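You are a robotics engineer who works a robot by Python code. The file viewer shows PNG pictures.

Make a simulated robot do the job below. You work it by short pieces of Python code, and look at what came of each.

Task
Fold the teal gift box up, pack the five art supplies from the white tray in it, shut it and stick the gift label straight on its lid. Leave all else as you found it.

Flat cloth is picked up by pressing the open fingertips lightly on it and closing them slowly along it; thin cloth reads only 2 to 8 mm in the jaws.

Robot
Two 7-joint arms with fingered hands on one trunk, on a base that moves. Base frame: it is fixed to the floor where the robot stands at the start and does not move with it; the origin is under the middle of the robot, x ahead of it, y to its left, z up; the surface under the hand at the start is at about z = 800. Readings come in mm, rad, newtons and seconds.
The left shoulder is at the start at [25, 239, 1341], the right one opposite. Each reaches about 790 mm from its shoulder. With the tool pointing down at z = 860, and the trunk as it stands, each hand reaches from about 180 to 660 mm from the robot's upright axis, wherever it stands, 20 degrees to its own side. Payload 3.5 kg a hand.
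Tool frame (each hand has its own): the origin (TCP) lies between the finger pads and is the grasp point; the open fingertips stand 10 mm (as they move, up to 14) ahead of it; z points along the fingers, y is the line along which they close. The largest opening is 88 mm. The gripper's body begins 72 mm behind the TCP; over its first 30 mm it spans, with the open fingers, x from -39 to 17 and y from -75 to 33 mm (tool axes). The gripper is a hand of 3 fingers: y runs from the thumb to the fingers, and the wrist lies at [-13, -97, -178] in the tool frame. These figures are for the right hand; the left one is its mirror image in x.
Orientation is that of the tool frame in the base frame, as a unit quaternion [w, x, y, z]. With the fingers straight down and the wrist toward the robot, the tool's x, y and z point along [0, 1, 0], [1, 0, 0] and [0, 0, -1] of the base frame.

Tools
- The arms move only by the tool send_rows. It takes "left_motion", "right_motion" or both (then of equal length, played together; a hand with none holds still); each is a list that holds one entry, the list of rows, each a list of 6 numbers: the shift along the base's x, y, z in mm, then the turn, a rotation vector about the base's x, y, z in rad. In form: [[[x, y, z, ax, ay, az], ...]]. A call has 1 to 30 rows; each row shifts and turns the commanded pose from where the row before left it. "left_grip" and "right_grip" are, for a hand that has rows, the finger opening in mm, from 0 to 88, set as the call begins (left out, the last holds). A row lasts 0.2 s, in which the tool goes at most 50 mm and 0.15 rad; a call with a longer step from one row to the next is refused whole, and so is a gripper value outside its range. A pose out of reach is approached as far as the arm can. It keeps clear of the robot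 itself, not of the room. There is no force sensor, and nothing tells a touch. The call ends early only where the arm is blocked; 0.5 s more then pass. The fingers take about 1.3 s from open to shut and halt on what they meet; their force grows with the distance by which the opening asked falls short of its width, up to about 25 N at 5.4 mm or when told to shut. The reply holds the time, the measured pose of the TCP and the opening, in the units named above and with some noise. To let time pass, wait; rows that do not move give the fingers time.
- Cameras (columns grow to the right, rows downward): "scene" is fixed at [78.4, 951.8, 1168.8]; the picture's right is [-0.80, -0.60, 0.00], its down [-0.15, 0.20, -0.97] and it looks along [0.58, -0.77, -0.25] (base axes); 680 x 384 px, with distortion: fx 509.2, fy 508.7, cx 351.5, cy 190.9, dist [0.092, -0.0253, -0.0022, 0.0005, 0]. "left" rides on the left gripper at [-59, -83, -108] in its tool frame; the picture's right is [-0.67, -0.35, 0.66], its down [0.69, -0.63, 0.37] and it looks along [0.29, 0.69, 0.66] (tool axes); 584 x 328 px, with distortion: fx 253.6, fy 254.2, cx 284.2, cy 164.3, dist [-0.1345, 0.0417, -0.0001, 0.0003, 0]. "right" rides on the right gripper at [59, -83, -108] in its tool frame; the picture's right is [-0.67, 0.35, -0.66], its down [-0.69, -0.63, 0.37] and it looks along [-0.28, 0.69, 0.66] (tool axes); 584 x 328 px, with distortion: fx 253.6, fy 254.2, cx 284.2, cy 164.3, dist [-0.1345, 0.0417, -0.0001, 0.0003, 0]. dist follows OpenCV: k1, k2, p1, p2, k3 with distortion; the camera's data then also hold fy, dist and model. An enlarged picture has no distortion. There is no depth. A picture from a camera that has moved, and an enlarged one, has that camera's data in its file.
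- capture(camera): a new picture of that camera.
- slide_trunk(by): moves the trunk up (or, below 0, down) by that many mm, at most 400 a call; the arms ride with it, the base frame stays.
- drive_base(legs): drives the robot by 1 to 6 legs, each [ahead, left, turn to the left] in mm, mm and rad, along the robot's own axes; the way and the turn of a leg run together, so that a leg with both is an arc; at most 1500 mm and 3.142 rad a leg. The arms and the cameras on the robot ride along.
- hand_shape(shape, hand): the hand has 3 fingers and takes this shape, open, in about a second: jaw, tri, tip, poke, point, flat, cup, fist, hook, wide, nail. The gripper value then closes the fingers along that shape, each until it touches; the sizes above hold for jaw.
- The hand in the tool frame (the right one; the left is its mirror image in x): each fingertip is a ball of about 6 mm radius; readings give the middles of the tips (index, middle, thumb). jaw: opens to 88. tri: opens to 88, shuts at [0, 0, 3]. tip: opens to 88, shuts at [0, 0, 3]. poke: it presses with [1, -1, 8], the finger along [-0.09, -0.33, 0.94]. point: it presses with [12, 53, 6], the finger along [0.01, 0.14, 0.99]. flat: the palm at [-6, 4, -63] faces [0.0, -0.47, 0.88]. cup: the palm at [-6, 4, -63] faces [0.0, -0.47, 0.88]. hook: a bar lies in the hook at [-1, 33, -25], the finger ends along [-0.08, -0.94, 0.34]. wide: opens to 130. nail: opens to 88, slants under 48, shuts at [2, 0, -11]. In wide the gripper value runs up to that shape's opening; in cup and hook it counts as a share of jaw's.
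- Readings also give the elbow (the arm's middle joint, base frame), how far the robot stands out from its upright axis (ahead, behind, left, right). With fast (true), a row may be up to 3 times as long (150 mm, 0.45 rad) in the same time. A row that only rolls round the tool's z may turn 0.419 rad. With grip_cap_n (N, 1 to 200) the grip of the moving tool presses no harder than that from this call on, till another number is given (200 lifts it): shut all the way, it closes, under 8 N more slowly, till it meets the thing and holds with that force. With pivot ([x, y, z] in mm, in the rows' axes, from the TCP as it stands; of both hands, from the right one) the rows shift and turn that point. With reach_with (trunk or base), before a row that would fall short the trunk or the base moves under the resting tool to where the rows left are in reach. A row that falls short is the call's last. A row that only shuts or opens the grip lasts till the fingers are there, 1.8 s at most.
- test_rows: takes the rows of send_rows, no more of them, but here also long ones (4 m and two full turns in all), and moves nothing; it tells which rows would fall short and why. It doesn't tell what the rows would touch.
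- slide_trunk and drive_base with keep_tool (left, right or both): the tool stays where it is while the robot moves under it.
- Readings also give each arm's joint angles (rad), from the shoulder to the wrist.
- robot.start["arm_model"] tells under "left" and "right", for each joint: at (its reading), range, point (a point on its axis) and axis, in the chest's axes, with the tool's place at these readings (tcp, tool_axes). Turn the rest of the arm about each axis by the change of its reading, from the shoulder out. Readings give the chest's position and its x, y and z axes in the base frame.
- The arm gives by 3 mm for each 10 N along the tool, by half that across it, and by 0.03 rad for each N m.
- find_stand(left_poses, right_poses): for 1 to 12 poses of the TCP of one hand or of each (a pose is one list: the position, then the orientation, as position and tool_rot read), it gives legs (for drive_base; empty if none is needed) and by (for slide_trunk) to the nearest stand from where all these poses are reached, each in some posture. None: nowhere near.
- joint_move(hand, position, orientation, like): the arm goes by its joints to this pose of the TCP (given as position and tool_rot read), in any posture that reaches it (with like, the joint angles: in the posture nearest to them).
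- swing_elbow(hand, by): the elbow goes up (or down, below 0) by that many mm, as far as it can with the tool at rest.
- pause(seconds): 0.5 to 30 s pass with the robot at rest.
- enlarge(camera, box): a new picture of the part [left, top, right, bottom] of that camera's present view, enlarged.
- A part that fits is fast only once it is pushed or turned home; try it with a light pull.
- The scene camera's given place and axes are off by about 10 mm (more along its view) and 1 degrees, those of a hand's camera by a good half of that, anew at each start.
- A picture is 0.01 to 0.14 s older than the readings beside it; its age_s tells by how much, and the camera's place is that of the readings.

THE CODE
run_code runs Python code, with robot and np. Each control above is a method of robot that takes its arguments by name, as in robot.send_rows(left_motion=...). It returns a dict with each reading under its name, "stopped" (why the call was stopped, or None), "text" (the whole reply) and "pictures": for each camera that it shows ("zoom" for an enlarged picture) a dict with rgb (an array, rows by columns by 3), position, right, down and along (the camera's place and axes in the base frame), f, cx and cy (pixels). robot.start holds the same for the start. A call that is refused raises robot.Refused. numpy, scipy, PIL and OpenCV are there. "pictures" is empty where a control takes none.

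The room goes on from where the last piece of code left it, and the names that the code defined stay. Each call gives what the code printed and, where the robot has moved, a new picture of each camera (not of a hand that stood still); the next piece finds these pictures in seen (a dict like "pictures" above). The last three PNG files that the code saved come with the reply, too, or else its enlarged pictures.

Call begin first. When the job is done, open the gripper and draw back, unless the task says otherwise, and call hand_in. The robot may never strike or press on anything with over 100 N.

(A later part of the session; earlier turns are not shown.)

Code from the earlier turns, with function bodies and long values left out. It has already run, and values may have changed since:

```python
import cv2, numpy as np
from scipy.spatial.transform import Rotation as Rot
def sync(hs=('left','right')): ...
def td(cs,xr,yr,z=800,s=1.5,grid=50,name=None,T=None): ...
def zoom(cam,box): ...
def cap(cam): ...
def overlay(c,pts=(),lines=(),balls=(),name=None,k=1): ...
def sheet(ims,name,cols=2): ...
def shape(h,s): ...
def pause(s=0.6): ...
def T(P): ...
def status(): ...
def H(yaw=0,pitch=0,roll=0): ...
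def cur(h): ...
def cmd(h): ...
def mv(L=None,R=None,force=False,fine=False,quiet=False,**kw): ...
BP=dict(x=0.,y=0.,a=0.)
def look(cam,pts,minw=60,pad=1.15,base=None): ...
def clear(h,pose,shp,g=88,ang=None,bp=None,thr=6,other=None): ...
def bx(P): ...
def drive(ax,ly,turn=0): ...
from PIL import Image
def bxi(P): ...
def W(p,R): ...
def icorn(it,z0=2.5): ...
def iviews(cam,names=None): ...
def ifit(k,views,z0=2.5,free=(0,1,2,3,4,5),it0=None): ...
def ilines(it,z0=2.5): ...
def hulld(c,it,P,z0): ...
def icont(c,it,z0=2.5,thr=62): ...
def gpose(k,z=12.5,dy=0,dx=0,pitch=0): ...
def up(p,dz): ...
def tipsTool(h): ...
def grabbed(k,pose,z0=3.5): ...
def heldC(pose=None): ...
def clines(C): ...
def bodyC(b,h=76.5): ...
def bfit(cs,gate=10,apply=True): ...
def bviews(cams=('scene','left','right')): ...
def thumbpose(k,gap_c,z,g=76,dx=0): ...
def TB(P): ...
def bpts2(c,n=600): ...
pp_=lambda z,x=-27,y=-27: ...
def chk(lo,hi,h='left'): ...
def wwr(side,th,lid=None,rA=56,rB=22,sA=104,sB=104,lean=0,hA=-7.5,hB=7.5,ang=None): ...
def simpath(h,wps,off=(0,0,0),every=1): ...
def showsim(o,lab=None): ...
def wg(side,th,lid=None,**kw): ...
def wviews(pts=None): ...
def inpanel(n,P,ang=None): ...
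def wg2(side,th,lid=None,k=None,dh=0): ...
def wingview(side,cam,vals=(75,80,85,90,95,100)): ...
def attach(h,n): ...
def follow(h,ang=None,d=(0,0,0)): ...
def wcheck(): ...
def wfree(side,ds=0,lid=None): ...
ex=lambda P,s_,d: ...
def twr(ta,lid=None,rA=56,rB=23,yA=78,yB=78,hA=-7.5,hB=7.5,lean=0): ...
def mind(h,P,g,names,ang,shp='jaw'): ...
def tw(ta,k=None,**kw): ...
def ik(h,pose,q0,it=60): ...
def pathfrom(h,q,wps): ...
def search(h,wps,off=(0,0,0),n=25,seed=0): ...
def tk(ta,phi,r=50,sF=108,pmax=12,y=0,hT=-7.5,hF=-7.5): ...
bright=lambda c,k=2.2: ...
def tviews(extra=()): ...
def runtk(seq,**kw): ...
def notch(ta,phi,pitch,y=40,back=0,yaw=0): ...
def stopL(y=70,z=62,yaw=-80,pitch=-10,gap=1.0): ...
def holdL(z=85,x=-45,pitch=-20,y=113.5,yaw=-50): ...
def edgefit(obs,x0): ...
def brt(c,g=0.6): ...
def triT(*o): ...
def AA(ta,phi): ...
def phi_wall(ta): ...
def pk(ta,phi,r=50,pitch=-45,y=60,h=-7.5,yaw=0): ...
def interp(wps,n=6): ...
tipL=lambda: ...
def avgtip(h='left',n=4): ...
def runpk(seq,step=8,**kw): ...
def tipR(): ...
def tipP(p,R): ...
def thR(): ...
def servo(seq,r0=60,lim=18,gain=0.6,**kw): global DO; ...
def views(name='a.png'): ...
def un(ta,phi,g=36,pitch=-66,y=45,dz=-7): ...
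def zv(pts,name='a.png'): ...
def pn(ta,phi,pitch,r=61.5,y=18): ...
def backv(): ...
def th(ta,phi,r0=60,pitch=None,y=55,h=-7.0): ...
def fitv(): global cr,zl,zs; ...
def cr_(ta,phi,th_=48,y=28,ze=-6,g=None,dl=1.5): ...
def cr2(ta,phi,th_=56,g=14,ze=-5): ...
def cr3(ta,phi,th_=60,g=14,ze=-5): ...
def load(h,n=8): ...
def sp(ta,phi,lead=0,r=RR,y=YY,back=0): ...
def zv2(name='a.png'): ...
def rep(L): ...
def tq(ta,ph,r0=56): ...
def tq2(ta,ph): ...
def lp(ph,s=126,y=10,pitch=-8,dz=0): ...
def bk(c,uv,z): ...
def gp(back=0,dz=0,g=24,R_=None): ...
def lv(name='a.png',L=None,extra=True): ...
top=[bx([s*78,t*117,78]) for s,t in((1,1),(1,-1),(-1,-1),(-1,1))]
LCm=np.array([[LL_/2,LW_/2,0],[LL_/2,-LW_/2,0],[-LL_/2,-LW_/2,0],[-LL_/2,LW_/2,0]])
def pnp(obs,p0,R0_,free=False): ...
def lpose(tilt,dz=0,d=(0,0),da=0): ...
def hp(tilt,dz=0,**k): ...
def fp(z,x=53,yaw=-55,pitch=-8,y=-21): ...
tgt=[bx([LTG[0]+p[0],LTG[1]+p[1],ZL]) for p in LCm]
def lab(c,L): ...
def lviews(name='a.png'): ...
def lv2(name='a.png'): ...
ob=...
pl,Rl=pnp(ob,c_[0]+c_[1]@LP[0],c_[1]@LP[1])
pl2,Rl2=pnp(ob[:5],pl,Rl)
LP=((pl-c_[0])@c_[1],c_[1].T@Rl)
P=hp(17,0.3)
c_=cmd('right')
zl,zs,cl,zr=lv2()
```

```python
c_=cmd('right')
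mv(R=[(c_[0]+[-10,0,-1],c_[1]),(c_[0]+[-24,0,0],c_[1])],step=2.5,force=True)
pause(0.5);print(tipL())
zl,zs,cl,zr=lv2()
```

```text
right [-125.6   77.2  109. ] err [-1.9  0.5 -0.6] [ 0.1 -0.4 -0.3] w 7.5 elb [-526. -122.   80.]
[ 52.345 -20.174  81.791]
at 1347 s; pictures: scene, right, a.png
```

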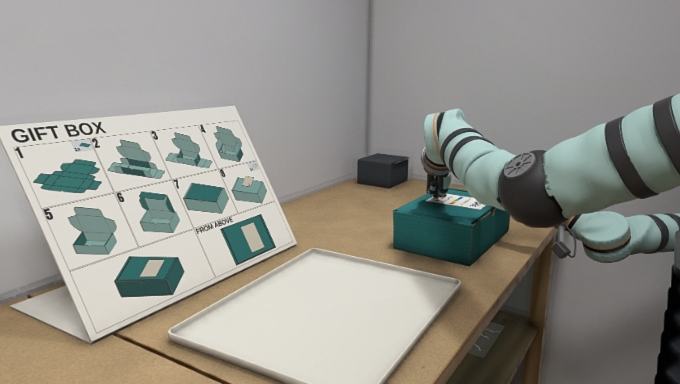

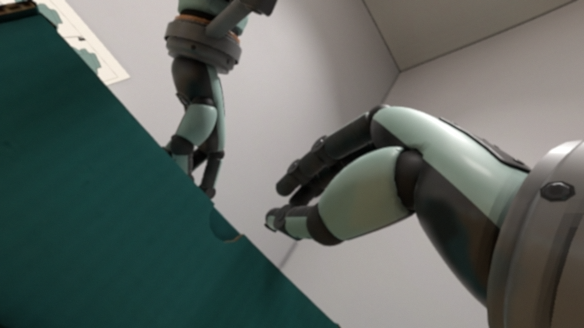

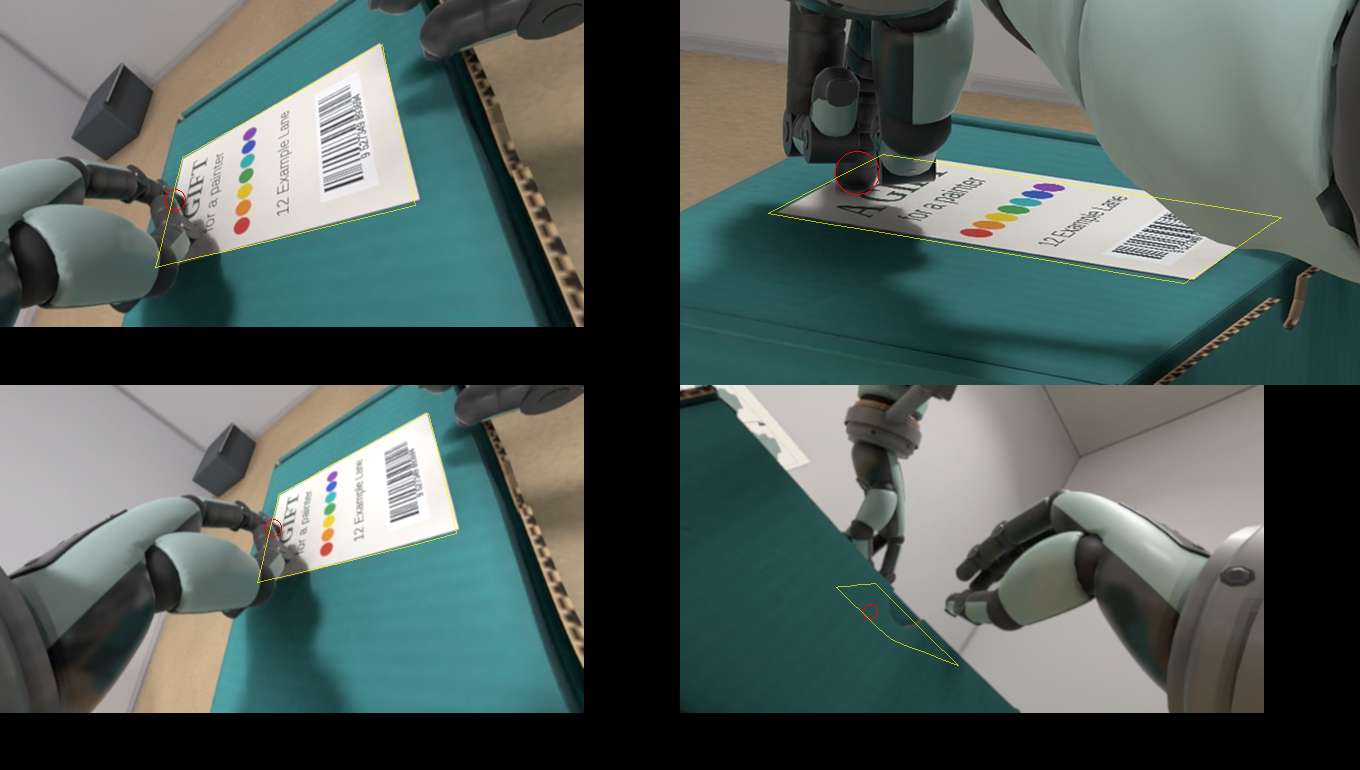

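```python
c_=cmd('right')
mv(R=[(c_[0]+[-12,0,25],c_[1]),(np.array([-165,30,210.]),H(0,-55))],step=15,force=True)
mv(L=fp(78.5,x=52.5),step=1.5,quiet=True);print('far',*avgtip(n=3))
def press(x,y,z=79.,hold=3):
    t=tipL();mv(L=[fp(93,x=t[0],y=t[1]),fp(93,x=x,y=y),fp(86,x=x,y=y)],step=10,quiet=True)
    mv(L=fp(z,x=x,y=y),step=2,quiet=True);print((x,y),*avgtip(n=hold))
press(4,-21,78.5)
zl,zs,cl,zr=lv2()
```

```text
pred right elbow end [-550. -159.   96.] min y -162.0 min z 80.0 q [ 0.02  0.55 -0.39  2.51 -0.3  -1.12  1.18] short 22.3 FLAG
right [-162.6   35.   200. ] err [  2.4   5.  -10. ] [-0.4 -2.5 -0.5] w 7.5 elb [-561. -145.   88.]
far [ 53.4 -19.9  81.1] [1.  1.1 2.7]
(4, -21) [  5.6 -21.2  78.8] [ 1.1  0.3 -0.1]
at 1357 s; pictures: scene, right, left, a.png
```

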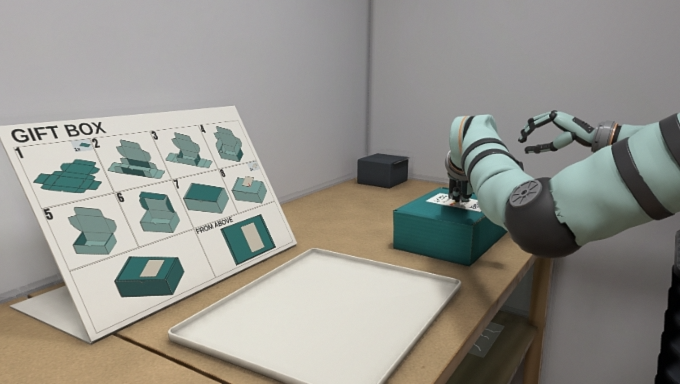

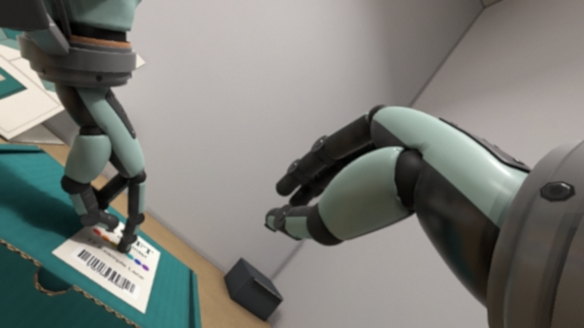

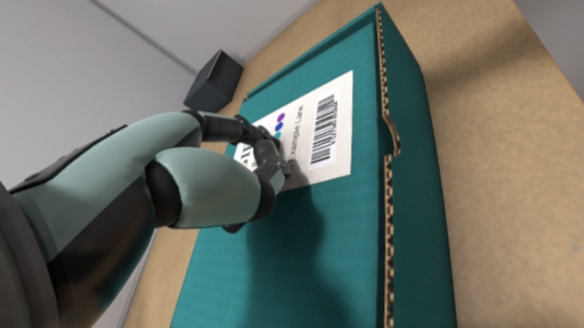

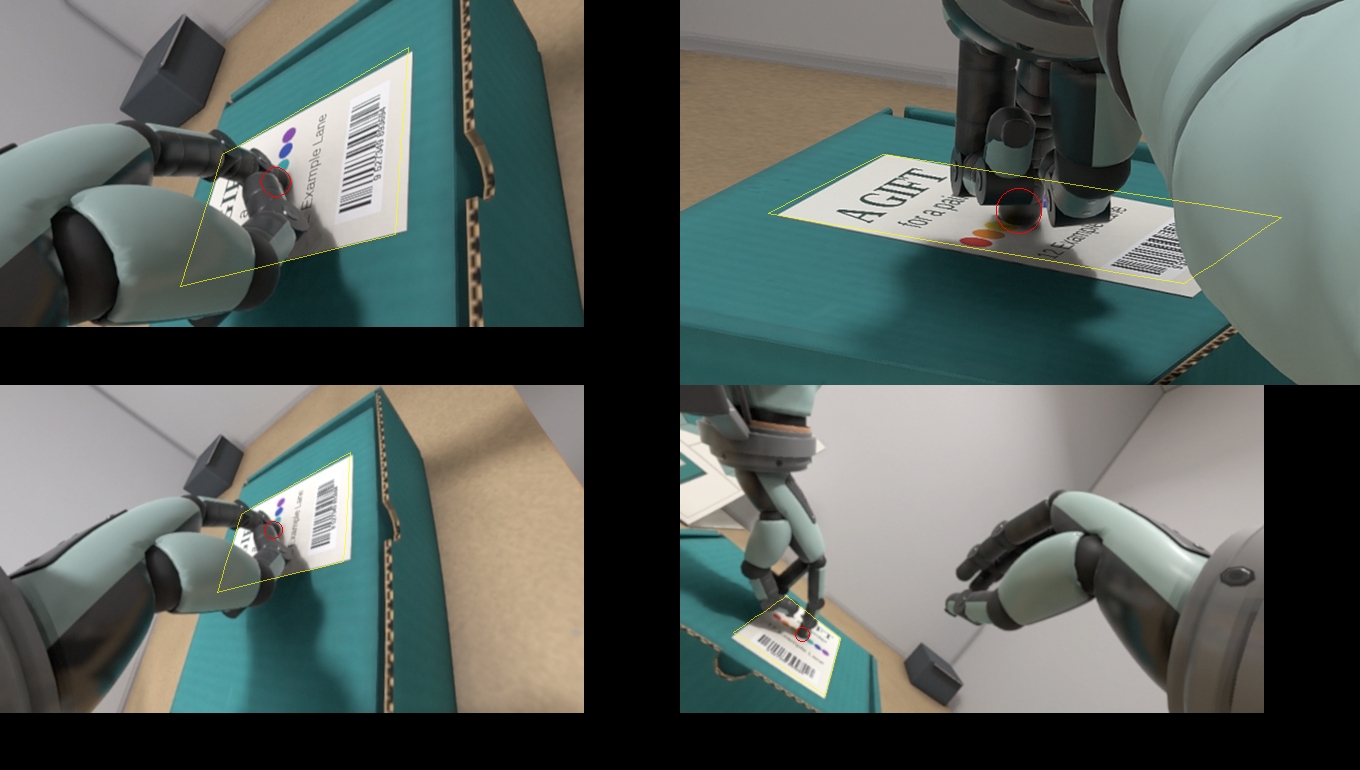

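```python
sync('right')
mv(L=[fp(93,x=4),fp(130,x=4,y=10)],step=8);pause(3)
def edgev():
    return [look('right',[bx([-78,110,78]),bx([-78,-110,78]),bx([70,-110,78])],pad=1.1),look('left',[bx([-78,60,78]),bx([-78,-115,78]),bx([70,-110,78])],pad=1.1),look('scene',top,pad=1.1)]
ims=edgev();sheet([overlay(brt(c,.7),lines=[T(np.array(tgt+tgt[:1]))]) for c in ims],'a.png')
```

```text
left [-67.4 158.9 120.6] err [ 0.3  1.2 -1.5] [0.  0.1 0.2] w 0.0 elb [-282.  497.  210.]
at 1362 s; pictures: scene, left, a.png
```

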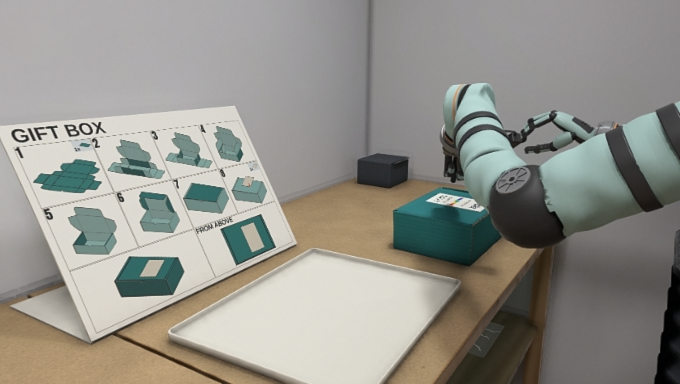

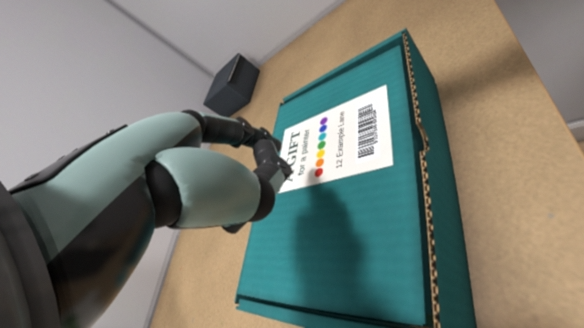

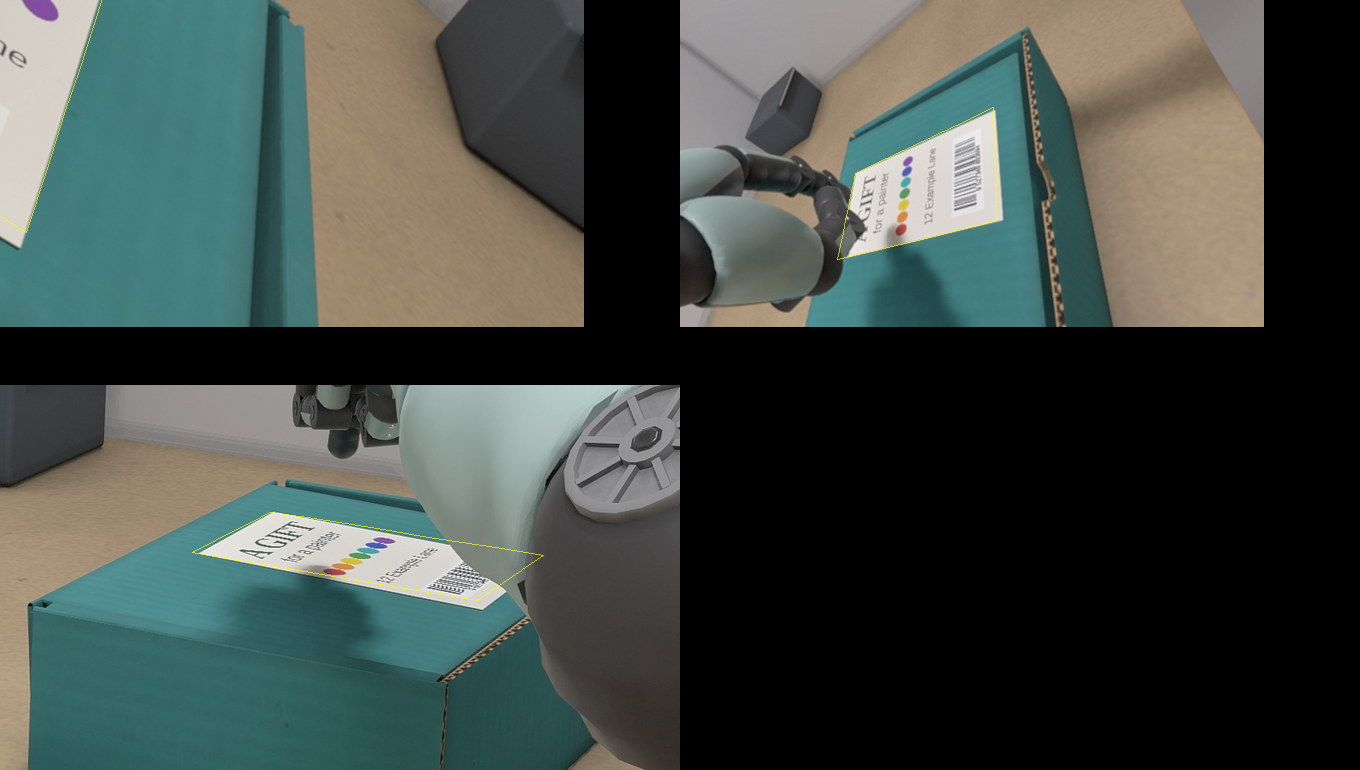

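```python
mv(L=[fp(95,x=4),fp(84,x=4)],step=8,quiet=True)
for z in(79,77,75.5,74):
    mv(L=fp(z,x=4),step=1.5,quiet=True);t,e=avgtip(n=3);print(z,t,e)
    if t[2]-z>2.8: break
ims=edgev();sheet([overlay(brt(c,.7),lines=[T(np.array(tgt+tgt[:1]))]) for c in ims[1:]]+[cap('right')],'a.png')
```

```text
79 [  5.1 -20.8  79.7] [0.7 0.3 0.8]
77 [  5.1 -20.1  79.9] [0.7 0.6 2.7]
at 1369 s; pictures: scene, left, a.png
```

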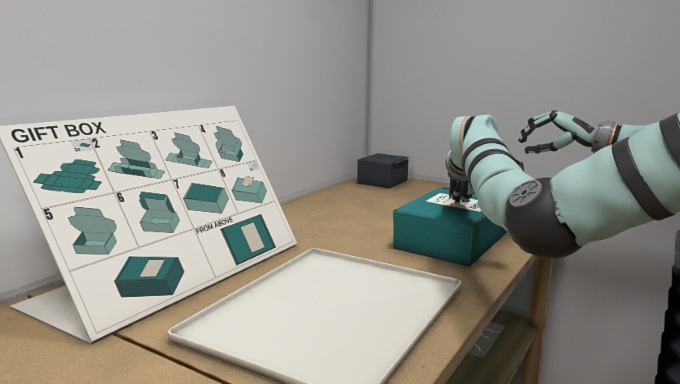

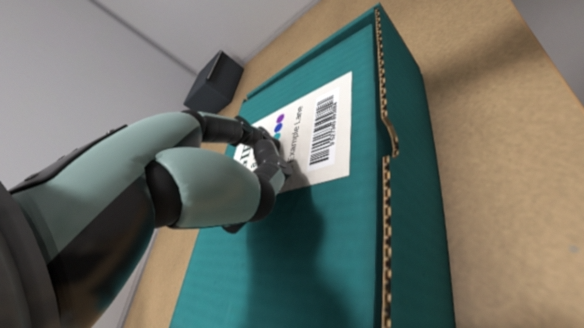

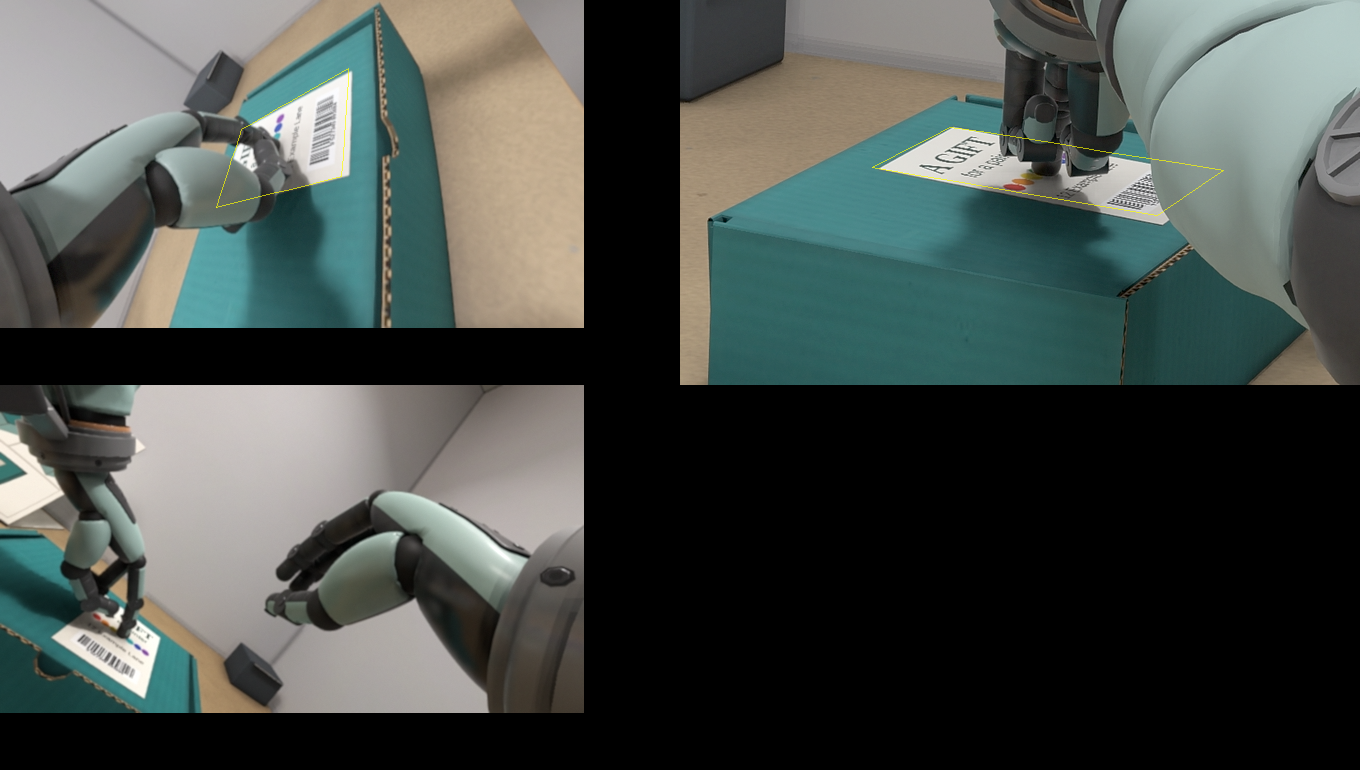

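```python
mv(L=fp(76.3,x=4),step=1.5,quiet=True);pause(1.5)
for x,y in[(-38,-21),(-40,5),(-40,-47),(4,-47),(47,-47),(47,5),(4,5)]:
    press(x,y,79.8+(x-4)*0.035-3.2,hold=3)
t=tipL();mv(L=fp(95,x=t[0],y=t[1]),step=6,quiet=True)
ims=edgev();sheet([overlay(brt(c,.7),lines=[T(np.array(tgt+tgt[:1]))]) for c in ims[1:]]+[cap('right')],'a.png')
```

```text
(-38, -21) [-36.9 -19.8  78.1] [0.6 2.  2.1]
(-40, 5) [-39.    5.7  77.1] [0.4 1.4 1.1]
(-40, -47) [-38.1 -46.4  76.4] [0.7 1.3 0.7]
(4, -47) [  4.8 -46.   78.4] [0.7 0.8 1.1]
(47, -47) [ 49.  -45.2  79.9] [1.3 2.4 0.9]
(47, 5) [49.6  7.1 79.9] [1.7 2.  1.3]
(4, 5) [ 6.   7.3 79.3] [1.7 2.2 2.3]
at 1406 s; pictures: scene, left, a.png
```

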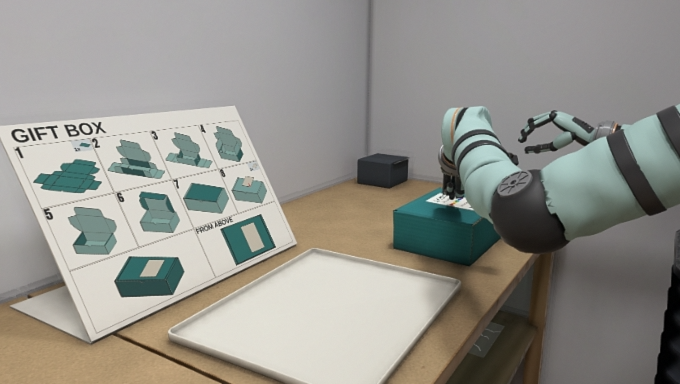

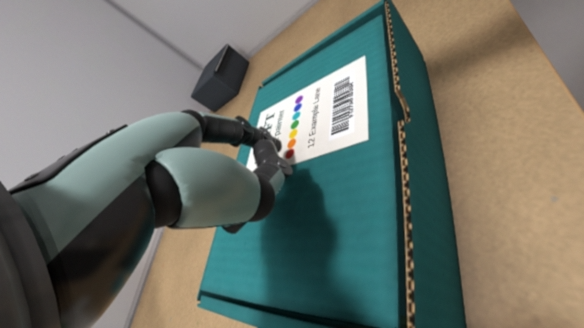

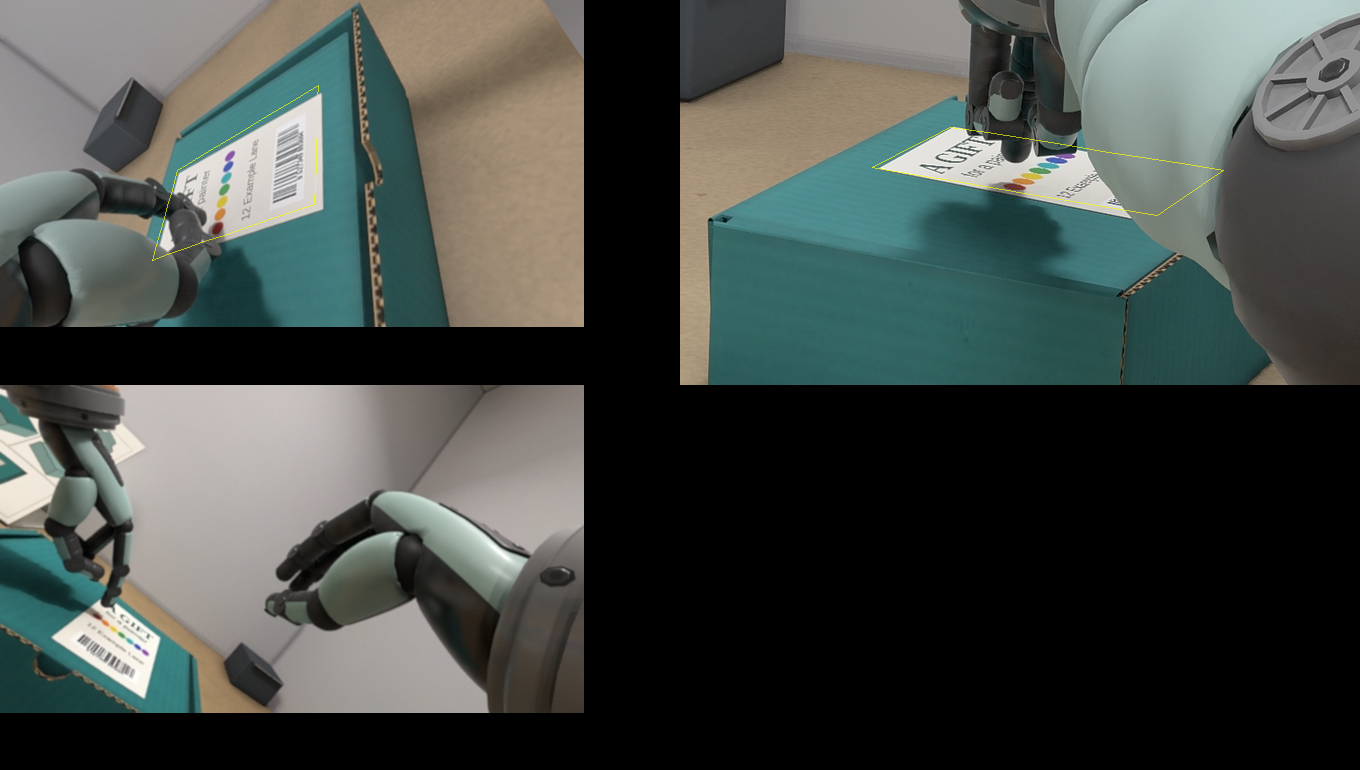

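```python
def pair(): return zoom('right',[10,200,230,324]),zoom('scene',[385,180,475,231])
mv(L=fp(100,x=48,y=-21),step=8,quiet=True);b1,b2=pair()
mv(L=fp(85,x=48),step=5,quiet=True);mv(L=fp(77.3,x=48),step=2,quiet=True);print(tipL())
mv(L=fp(77.0,x=38),step=1.5,quiet=True);print(*avgtip(n=2))
mv(L=[fp(86,x=40),fp(100,x=48)],step=4,quiet=True);pause(1);a1,a2=pair()
def blend(a,b):
    g=lambda c:np.asarray(Image.fromarray(brt(c,.7)['rgb']).convert('L'));return Image.fromarray(np.dstack([g(a),g(b),g(b)]))
sheet([brt(a1,.7),brt(a2,.7),blend(b1,a1),blend(b2,a2)],'a.png')
```

```text
[ 48.169 -20.66   81.069]
[ 39.9 -22.   80.3] [ 1.9 -0.3  2.6]
at 1415 s; pictures: scene, left, a.png
```

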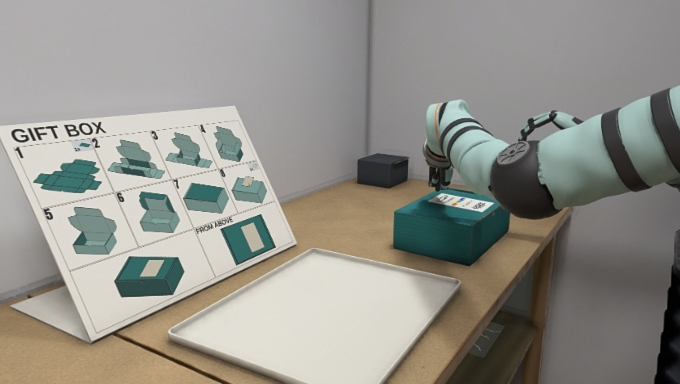

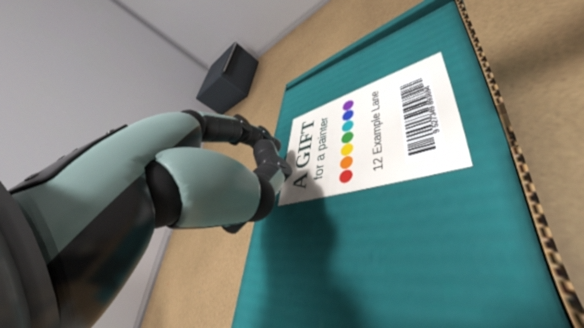

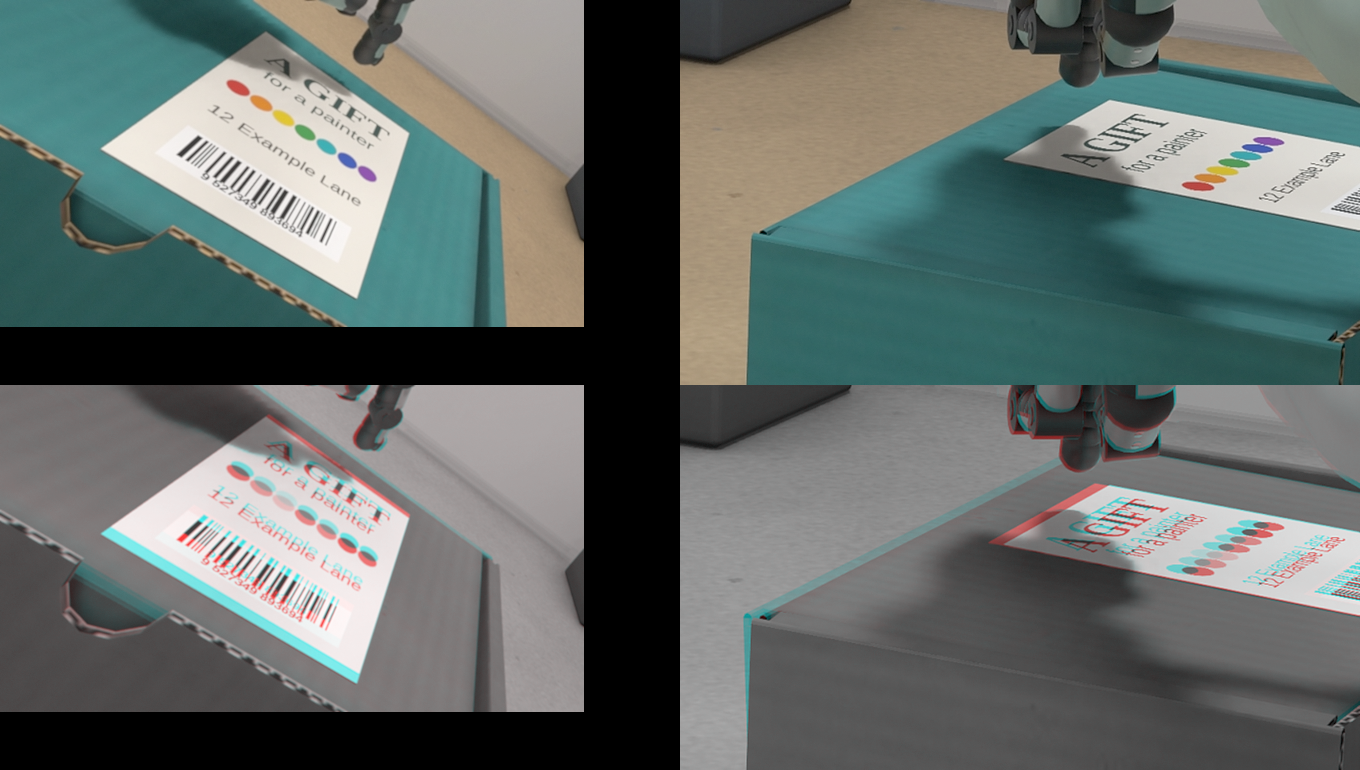

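```python
b1,b2=a1,a2
mv(L=[fp(90,x=42,y=-35),fp(85,x=42,y=-35)],step=6,quiet=True);mv(L=fp(78,x=42,y=-35),step=2,quiet=True);print(tipL())
mv(L=fp(78,x=42,y=-20),step=2,quiet=True);print(*avgtip(n=2))
mv(L=[fp(86,x=42,y=-21),fp(100,x=48)],step=4,quiet=True);pause(1);a1,a2=pair()
sheet([brt(a1,.7),brt(a2,.7),blend(b1,a1),blend(b2,a2)],'a.png')
```

```text
[ 43.722 -34.004  81.138]
[ 43.9 -20.1  79.2] [ 0.4 -0.4  0.8]
at 1424 s; pictures: scene, a.png
```

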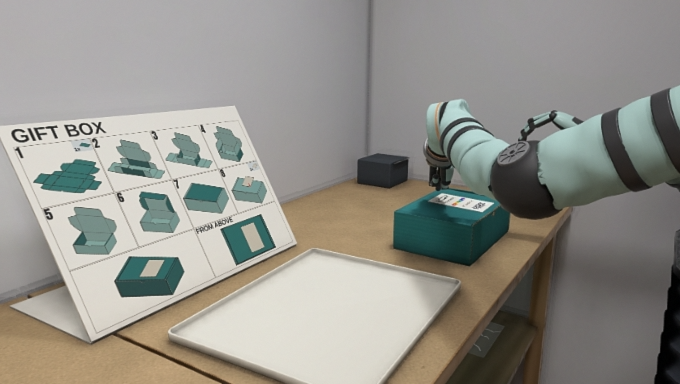

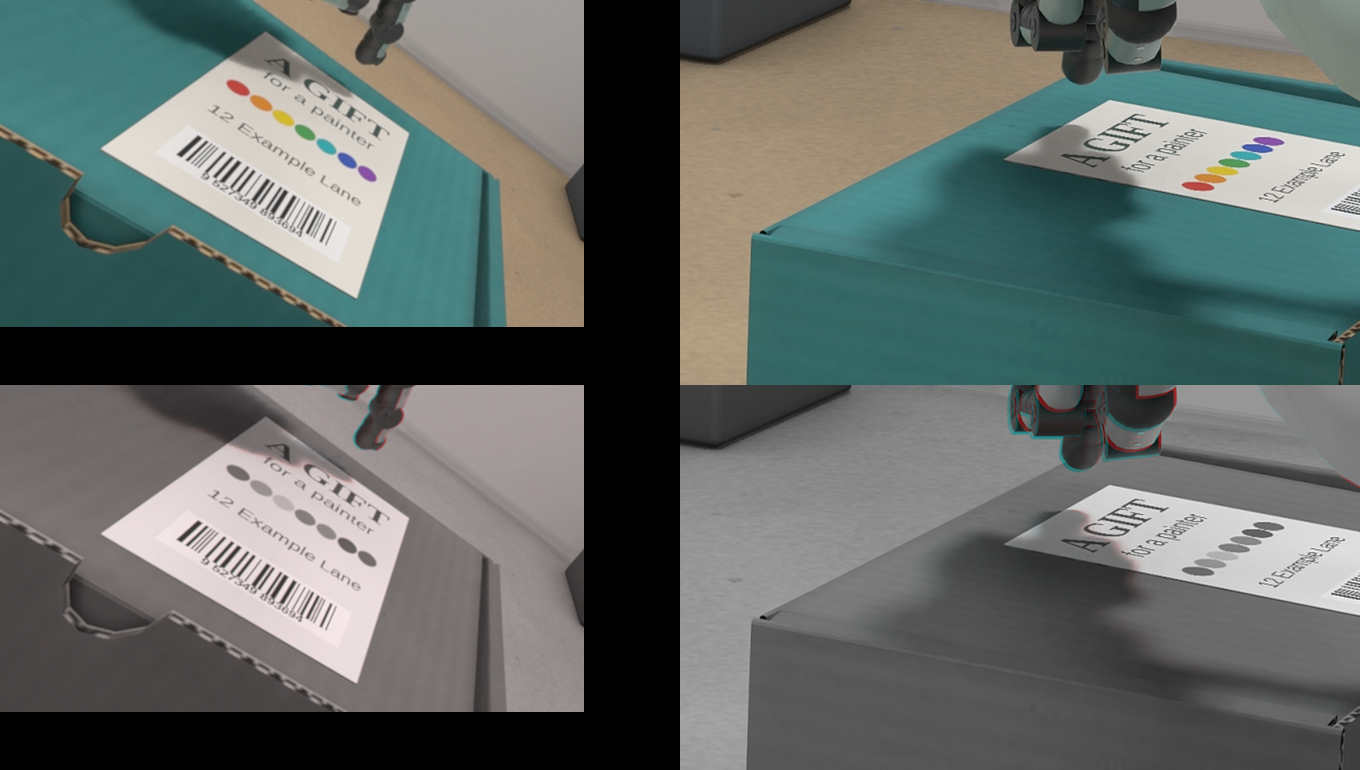

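```python
mv(L=[fp(150,x=30,y=0),(np.array([-20,235,235.]),H(-60,5))],step=15)
shape('left','jaw')
cl=cap('left');zl=look('left',top,pad=1.1)
I=td(zl,(-105,105),(-140,140),z=76,s=3,grid=0,T=lambda P:T(bx(P)))
I.save('b.png');sheet([brt(zl,.75),cl],'a.png')
```

```text
left [-19.7 237.2 231.7] err [ 0.3  2.2 -3.3] [-0.3  0.2 -0. ] w 80.7 elb [-240.  510.  322.]
at 1428 s; pictures: scene, left, b.png, a.png
```

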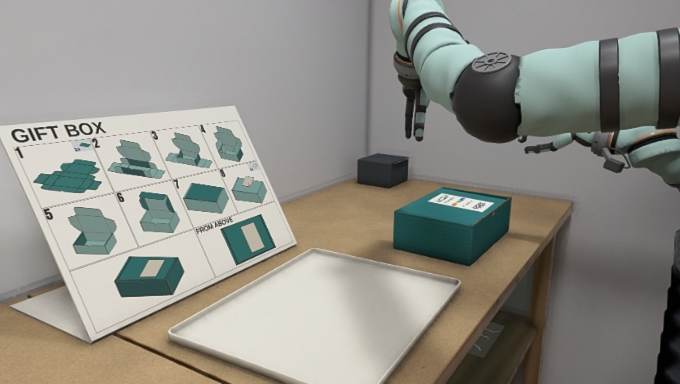

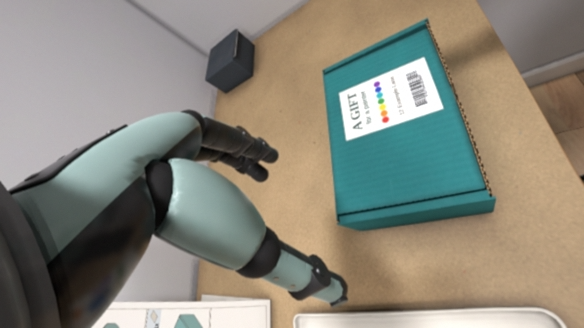

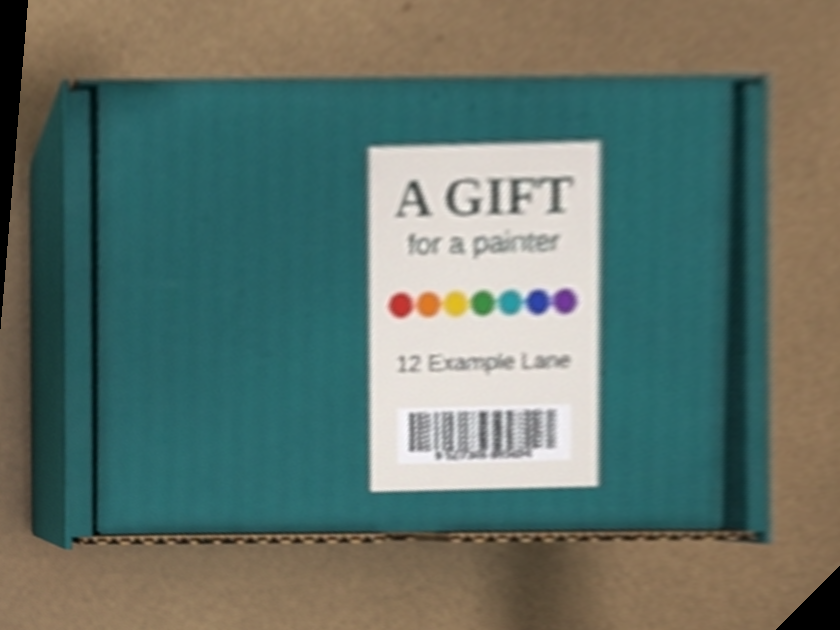

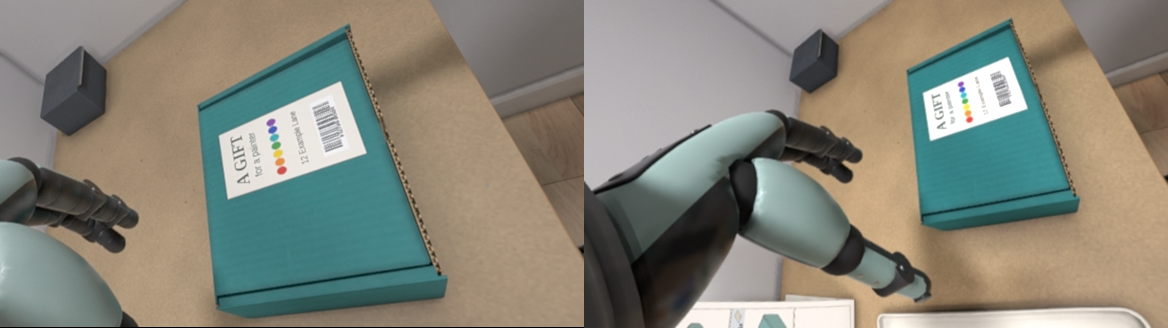

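```python
mv(L=(np.array([-110,400,270.]),H(-35,-25)),R=(np.array([-120,20,230.]),H(0,-50)),lg=88,rg=88,step=20,force=True)
drive(-140,0);status()
pause(10)
zs=look('scene',top+[bx([-78,117,0]),bx([-78,-117,0])],pad=1.2);cs=cap('scene')
s0=robot.start['pictures']['scene']
sheet([cs,Image.fromarray(s0['rgb']),brt(zs,.75),brt(look('left',top+[bx([-78,117,0]),bx([-78,-117,0])],pad=1.2),.75)],'a.png')
```

```text
left [-109.6  402.6  268. ] err [ 0.4  2.6 -2. ] [-0.1  0.3 -0.1] w 79.3 elb [-392.  708.  259.]
right [-120.9   20.2  231.1] err [-0.9  0.2  1.1] [ 0.1 -0.1  0.1] w 85.5 elb [-498. -122.   83.]
left tcpT [-254.4  401.4  268.6] elbowT [-535.  707.  258.] q [0.698, 1.063, -0.248, 2.243, 1.377, -1.264, 0.775] jaw 79.3
right tcpT [-264.9   18.6  231.7] elbowT [-636. -123.   82.] q [0.185, 0.405, -0.187, 2.494, 0.108, -1.239, 0.89] jaw 85.5
baseT [-740.  227.] out [543.0, 265.0, 555.0, 417.0] rightmost -190 chest [-734.  229.  362.] [-240.0, 215.0]
at 1444 s; pictures: scene, right, left, a.png
```

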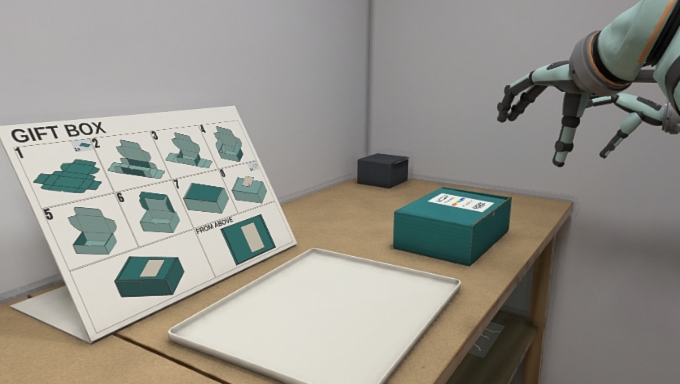

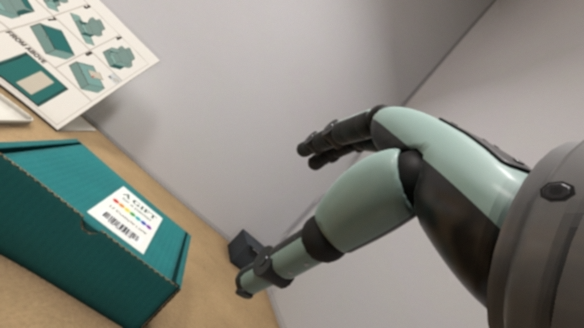

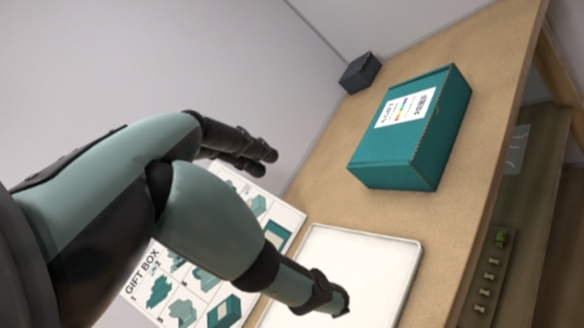

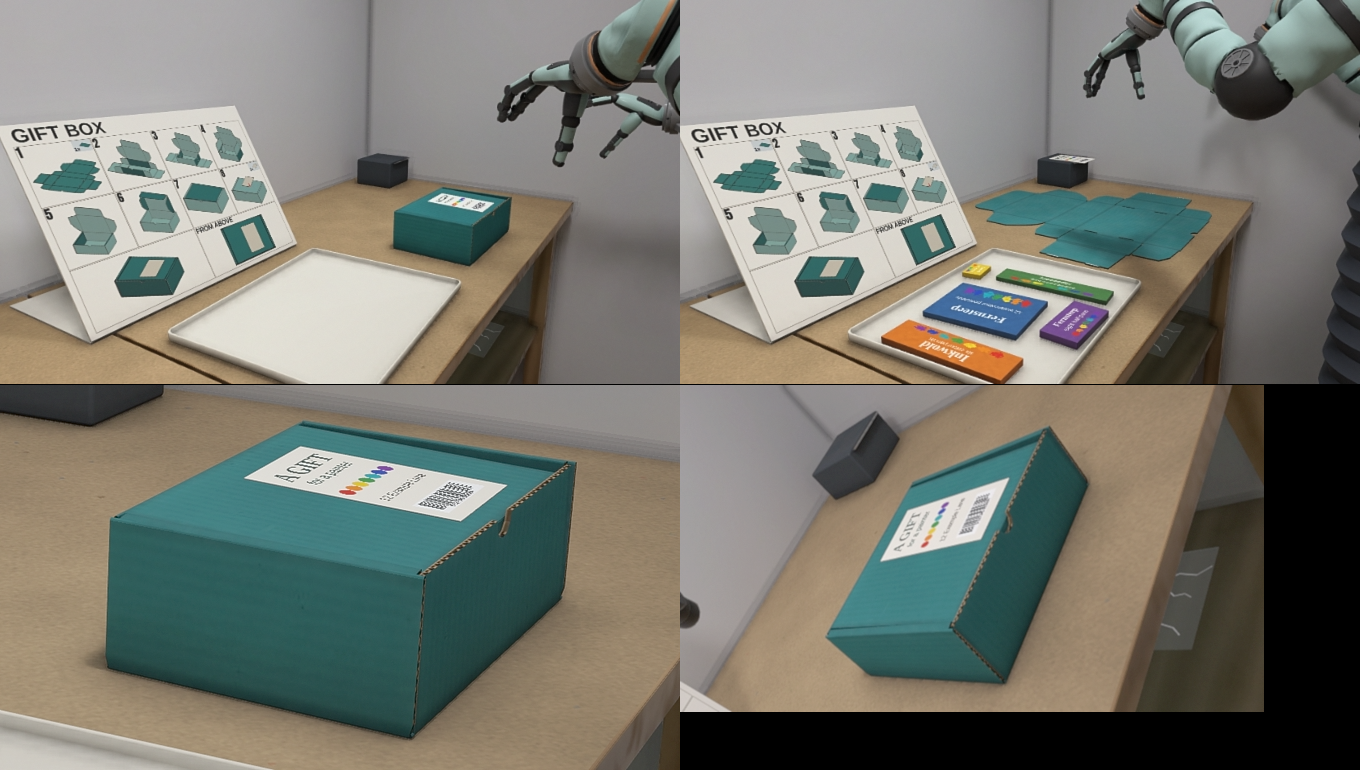

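Request:
hand_in()

```text
Handed in.
```

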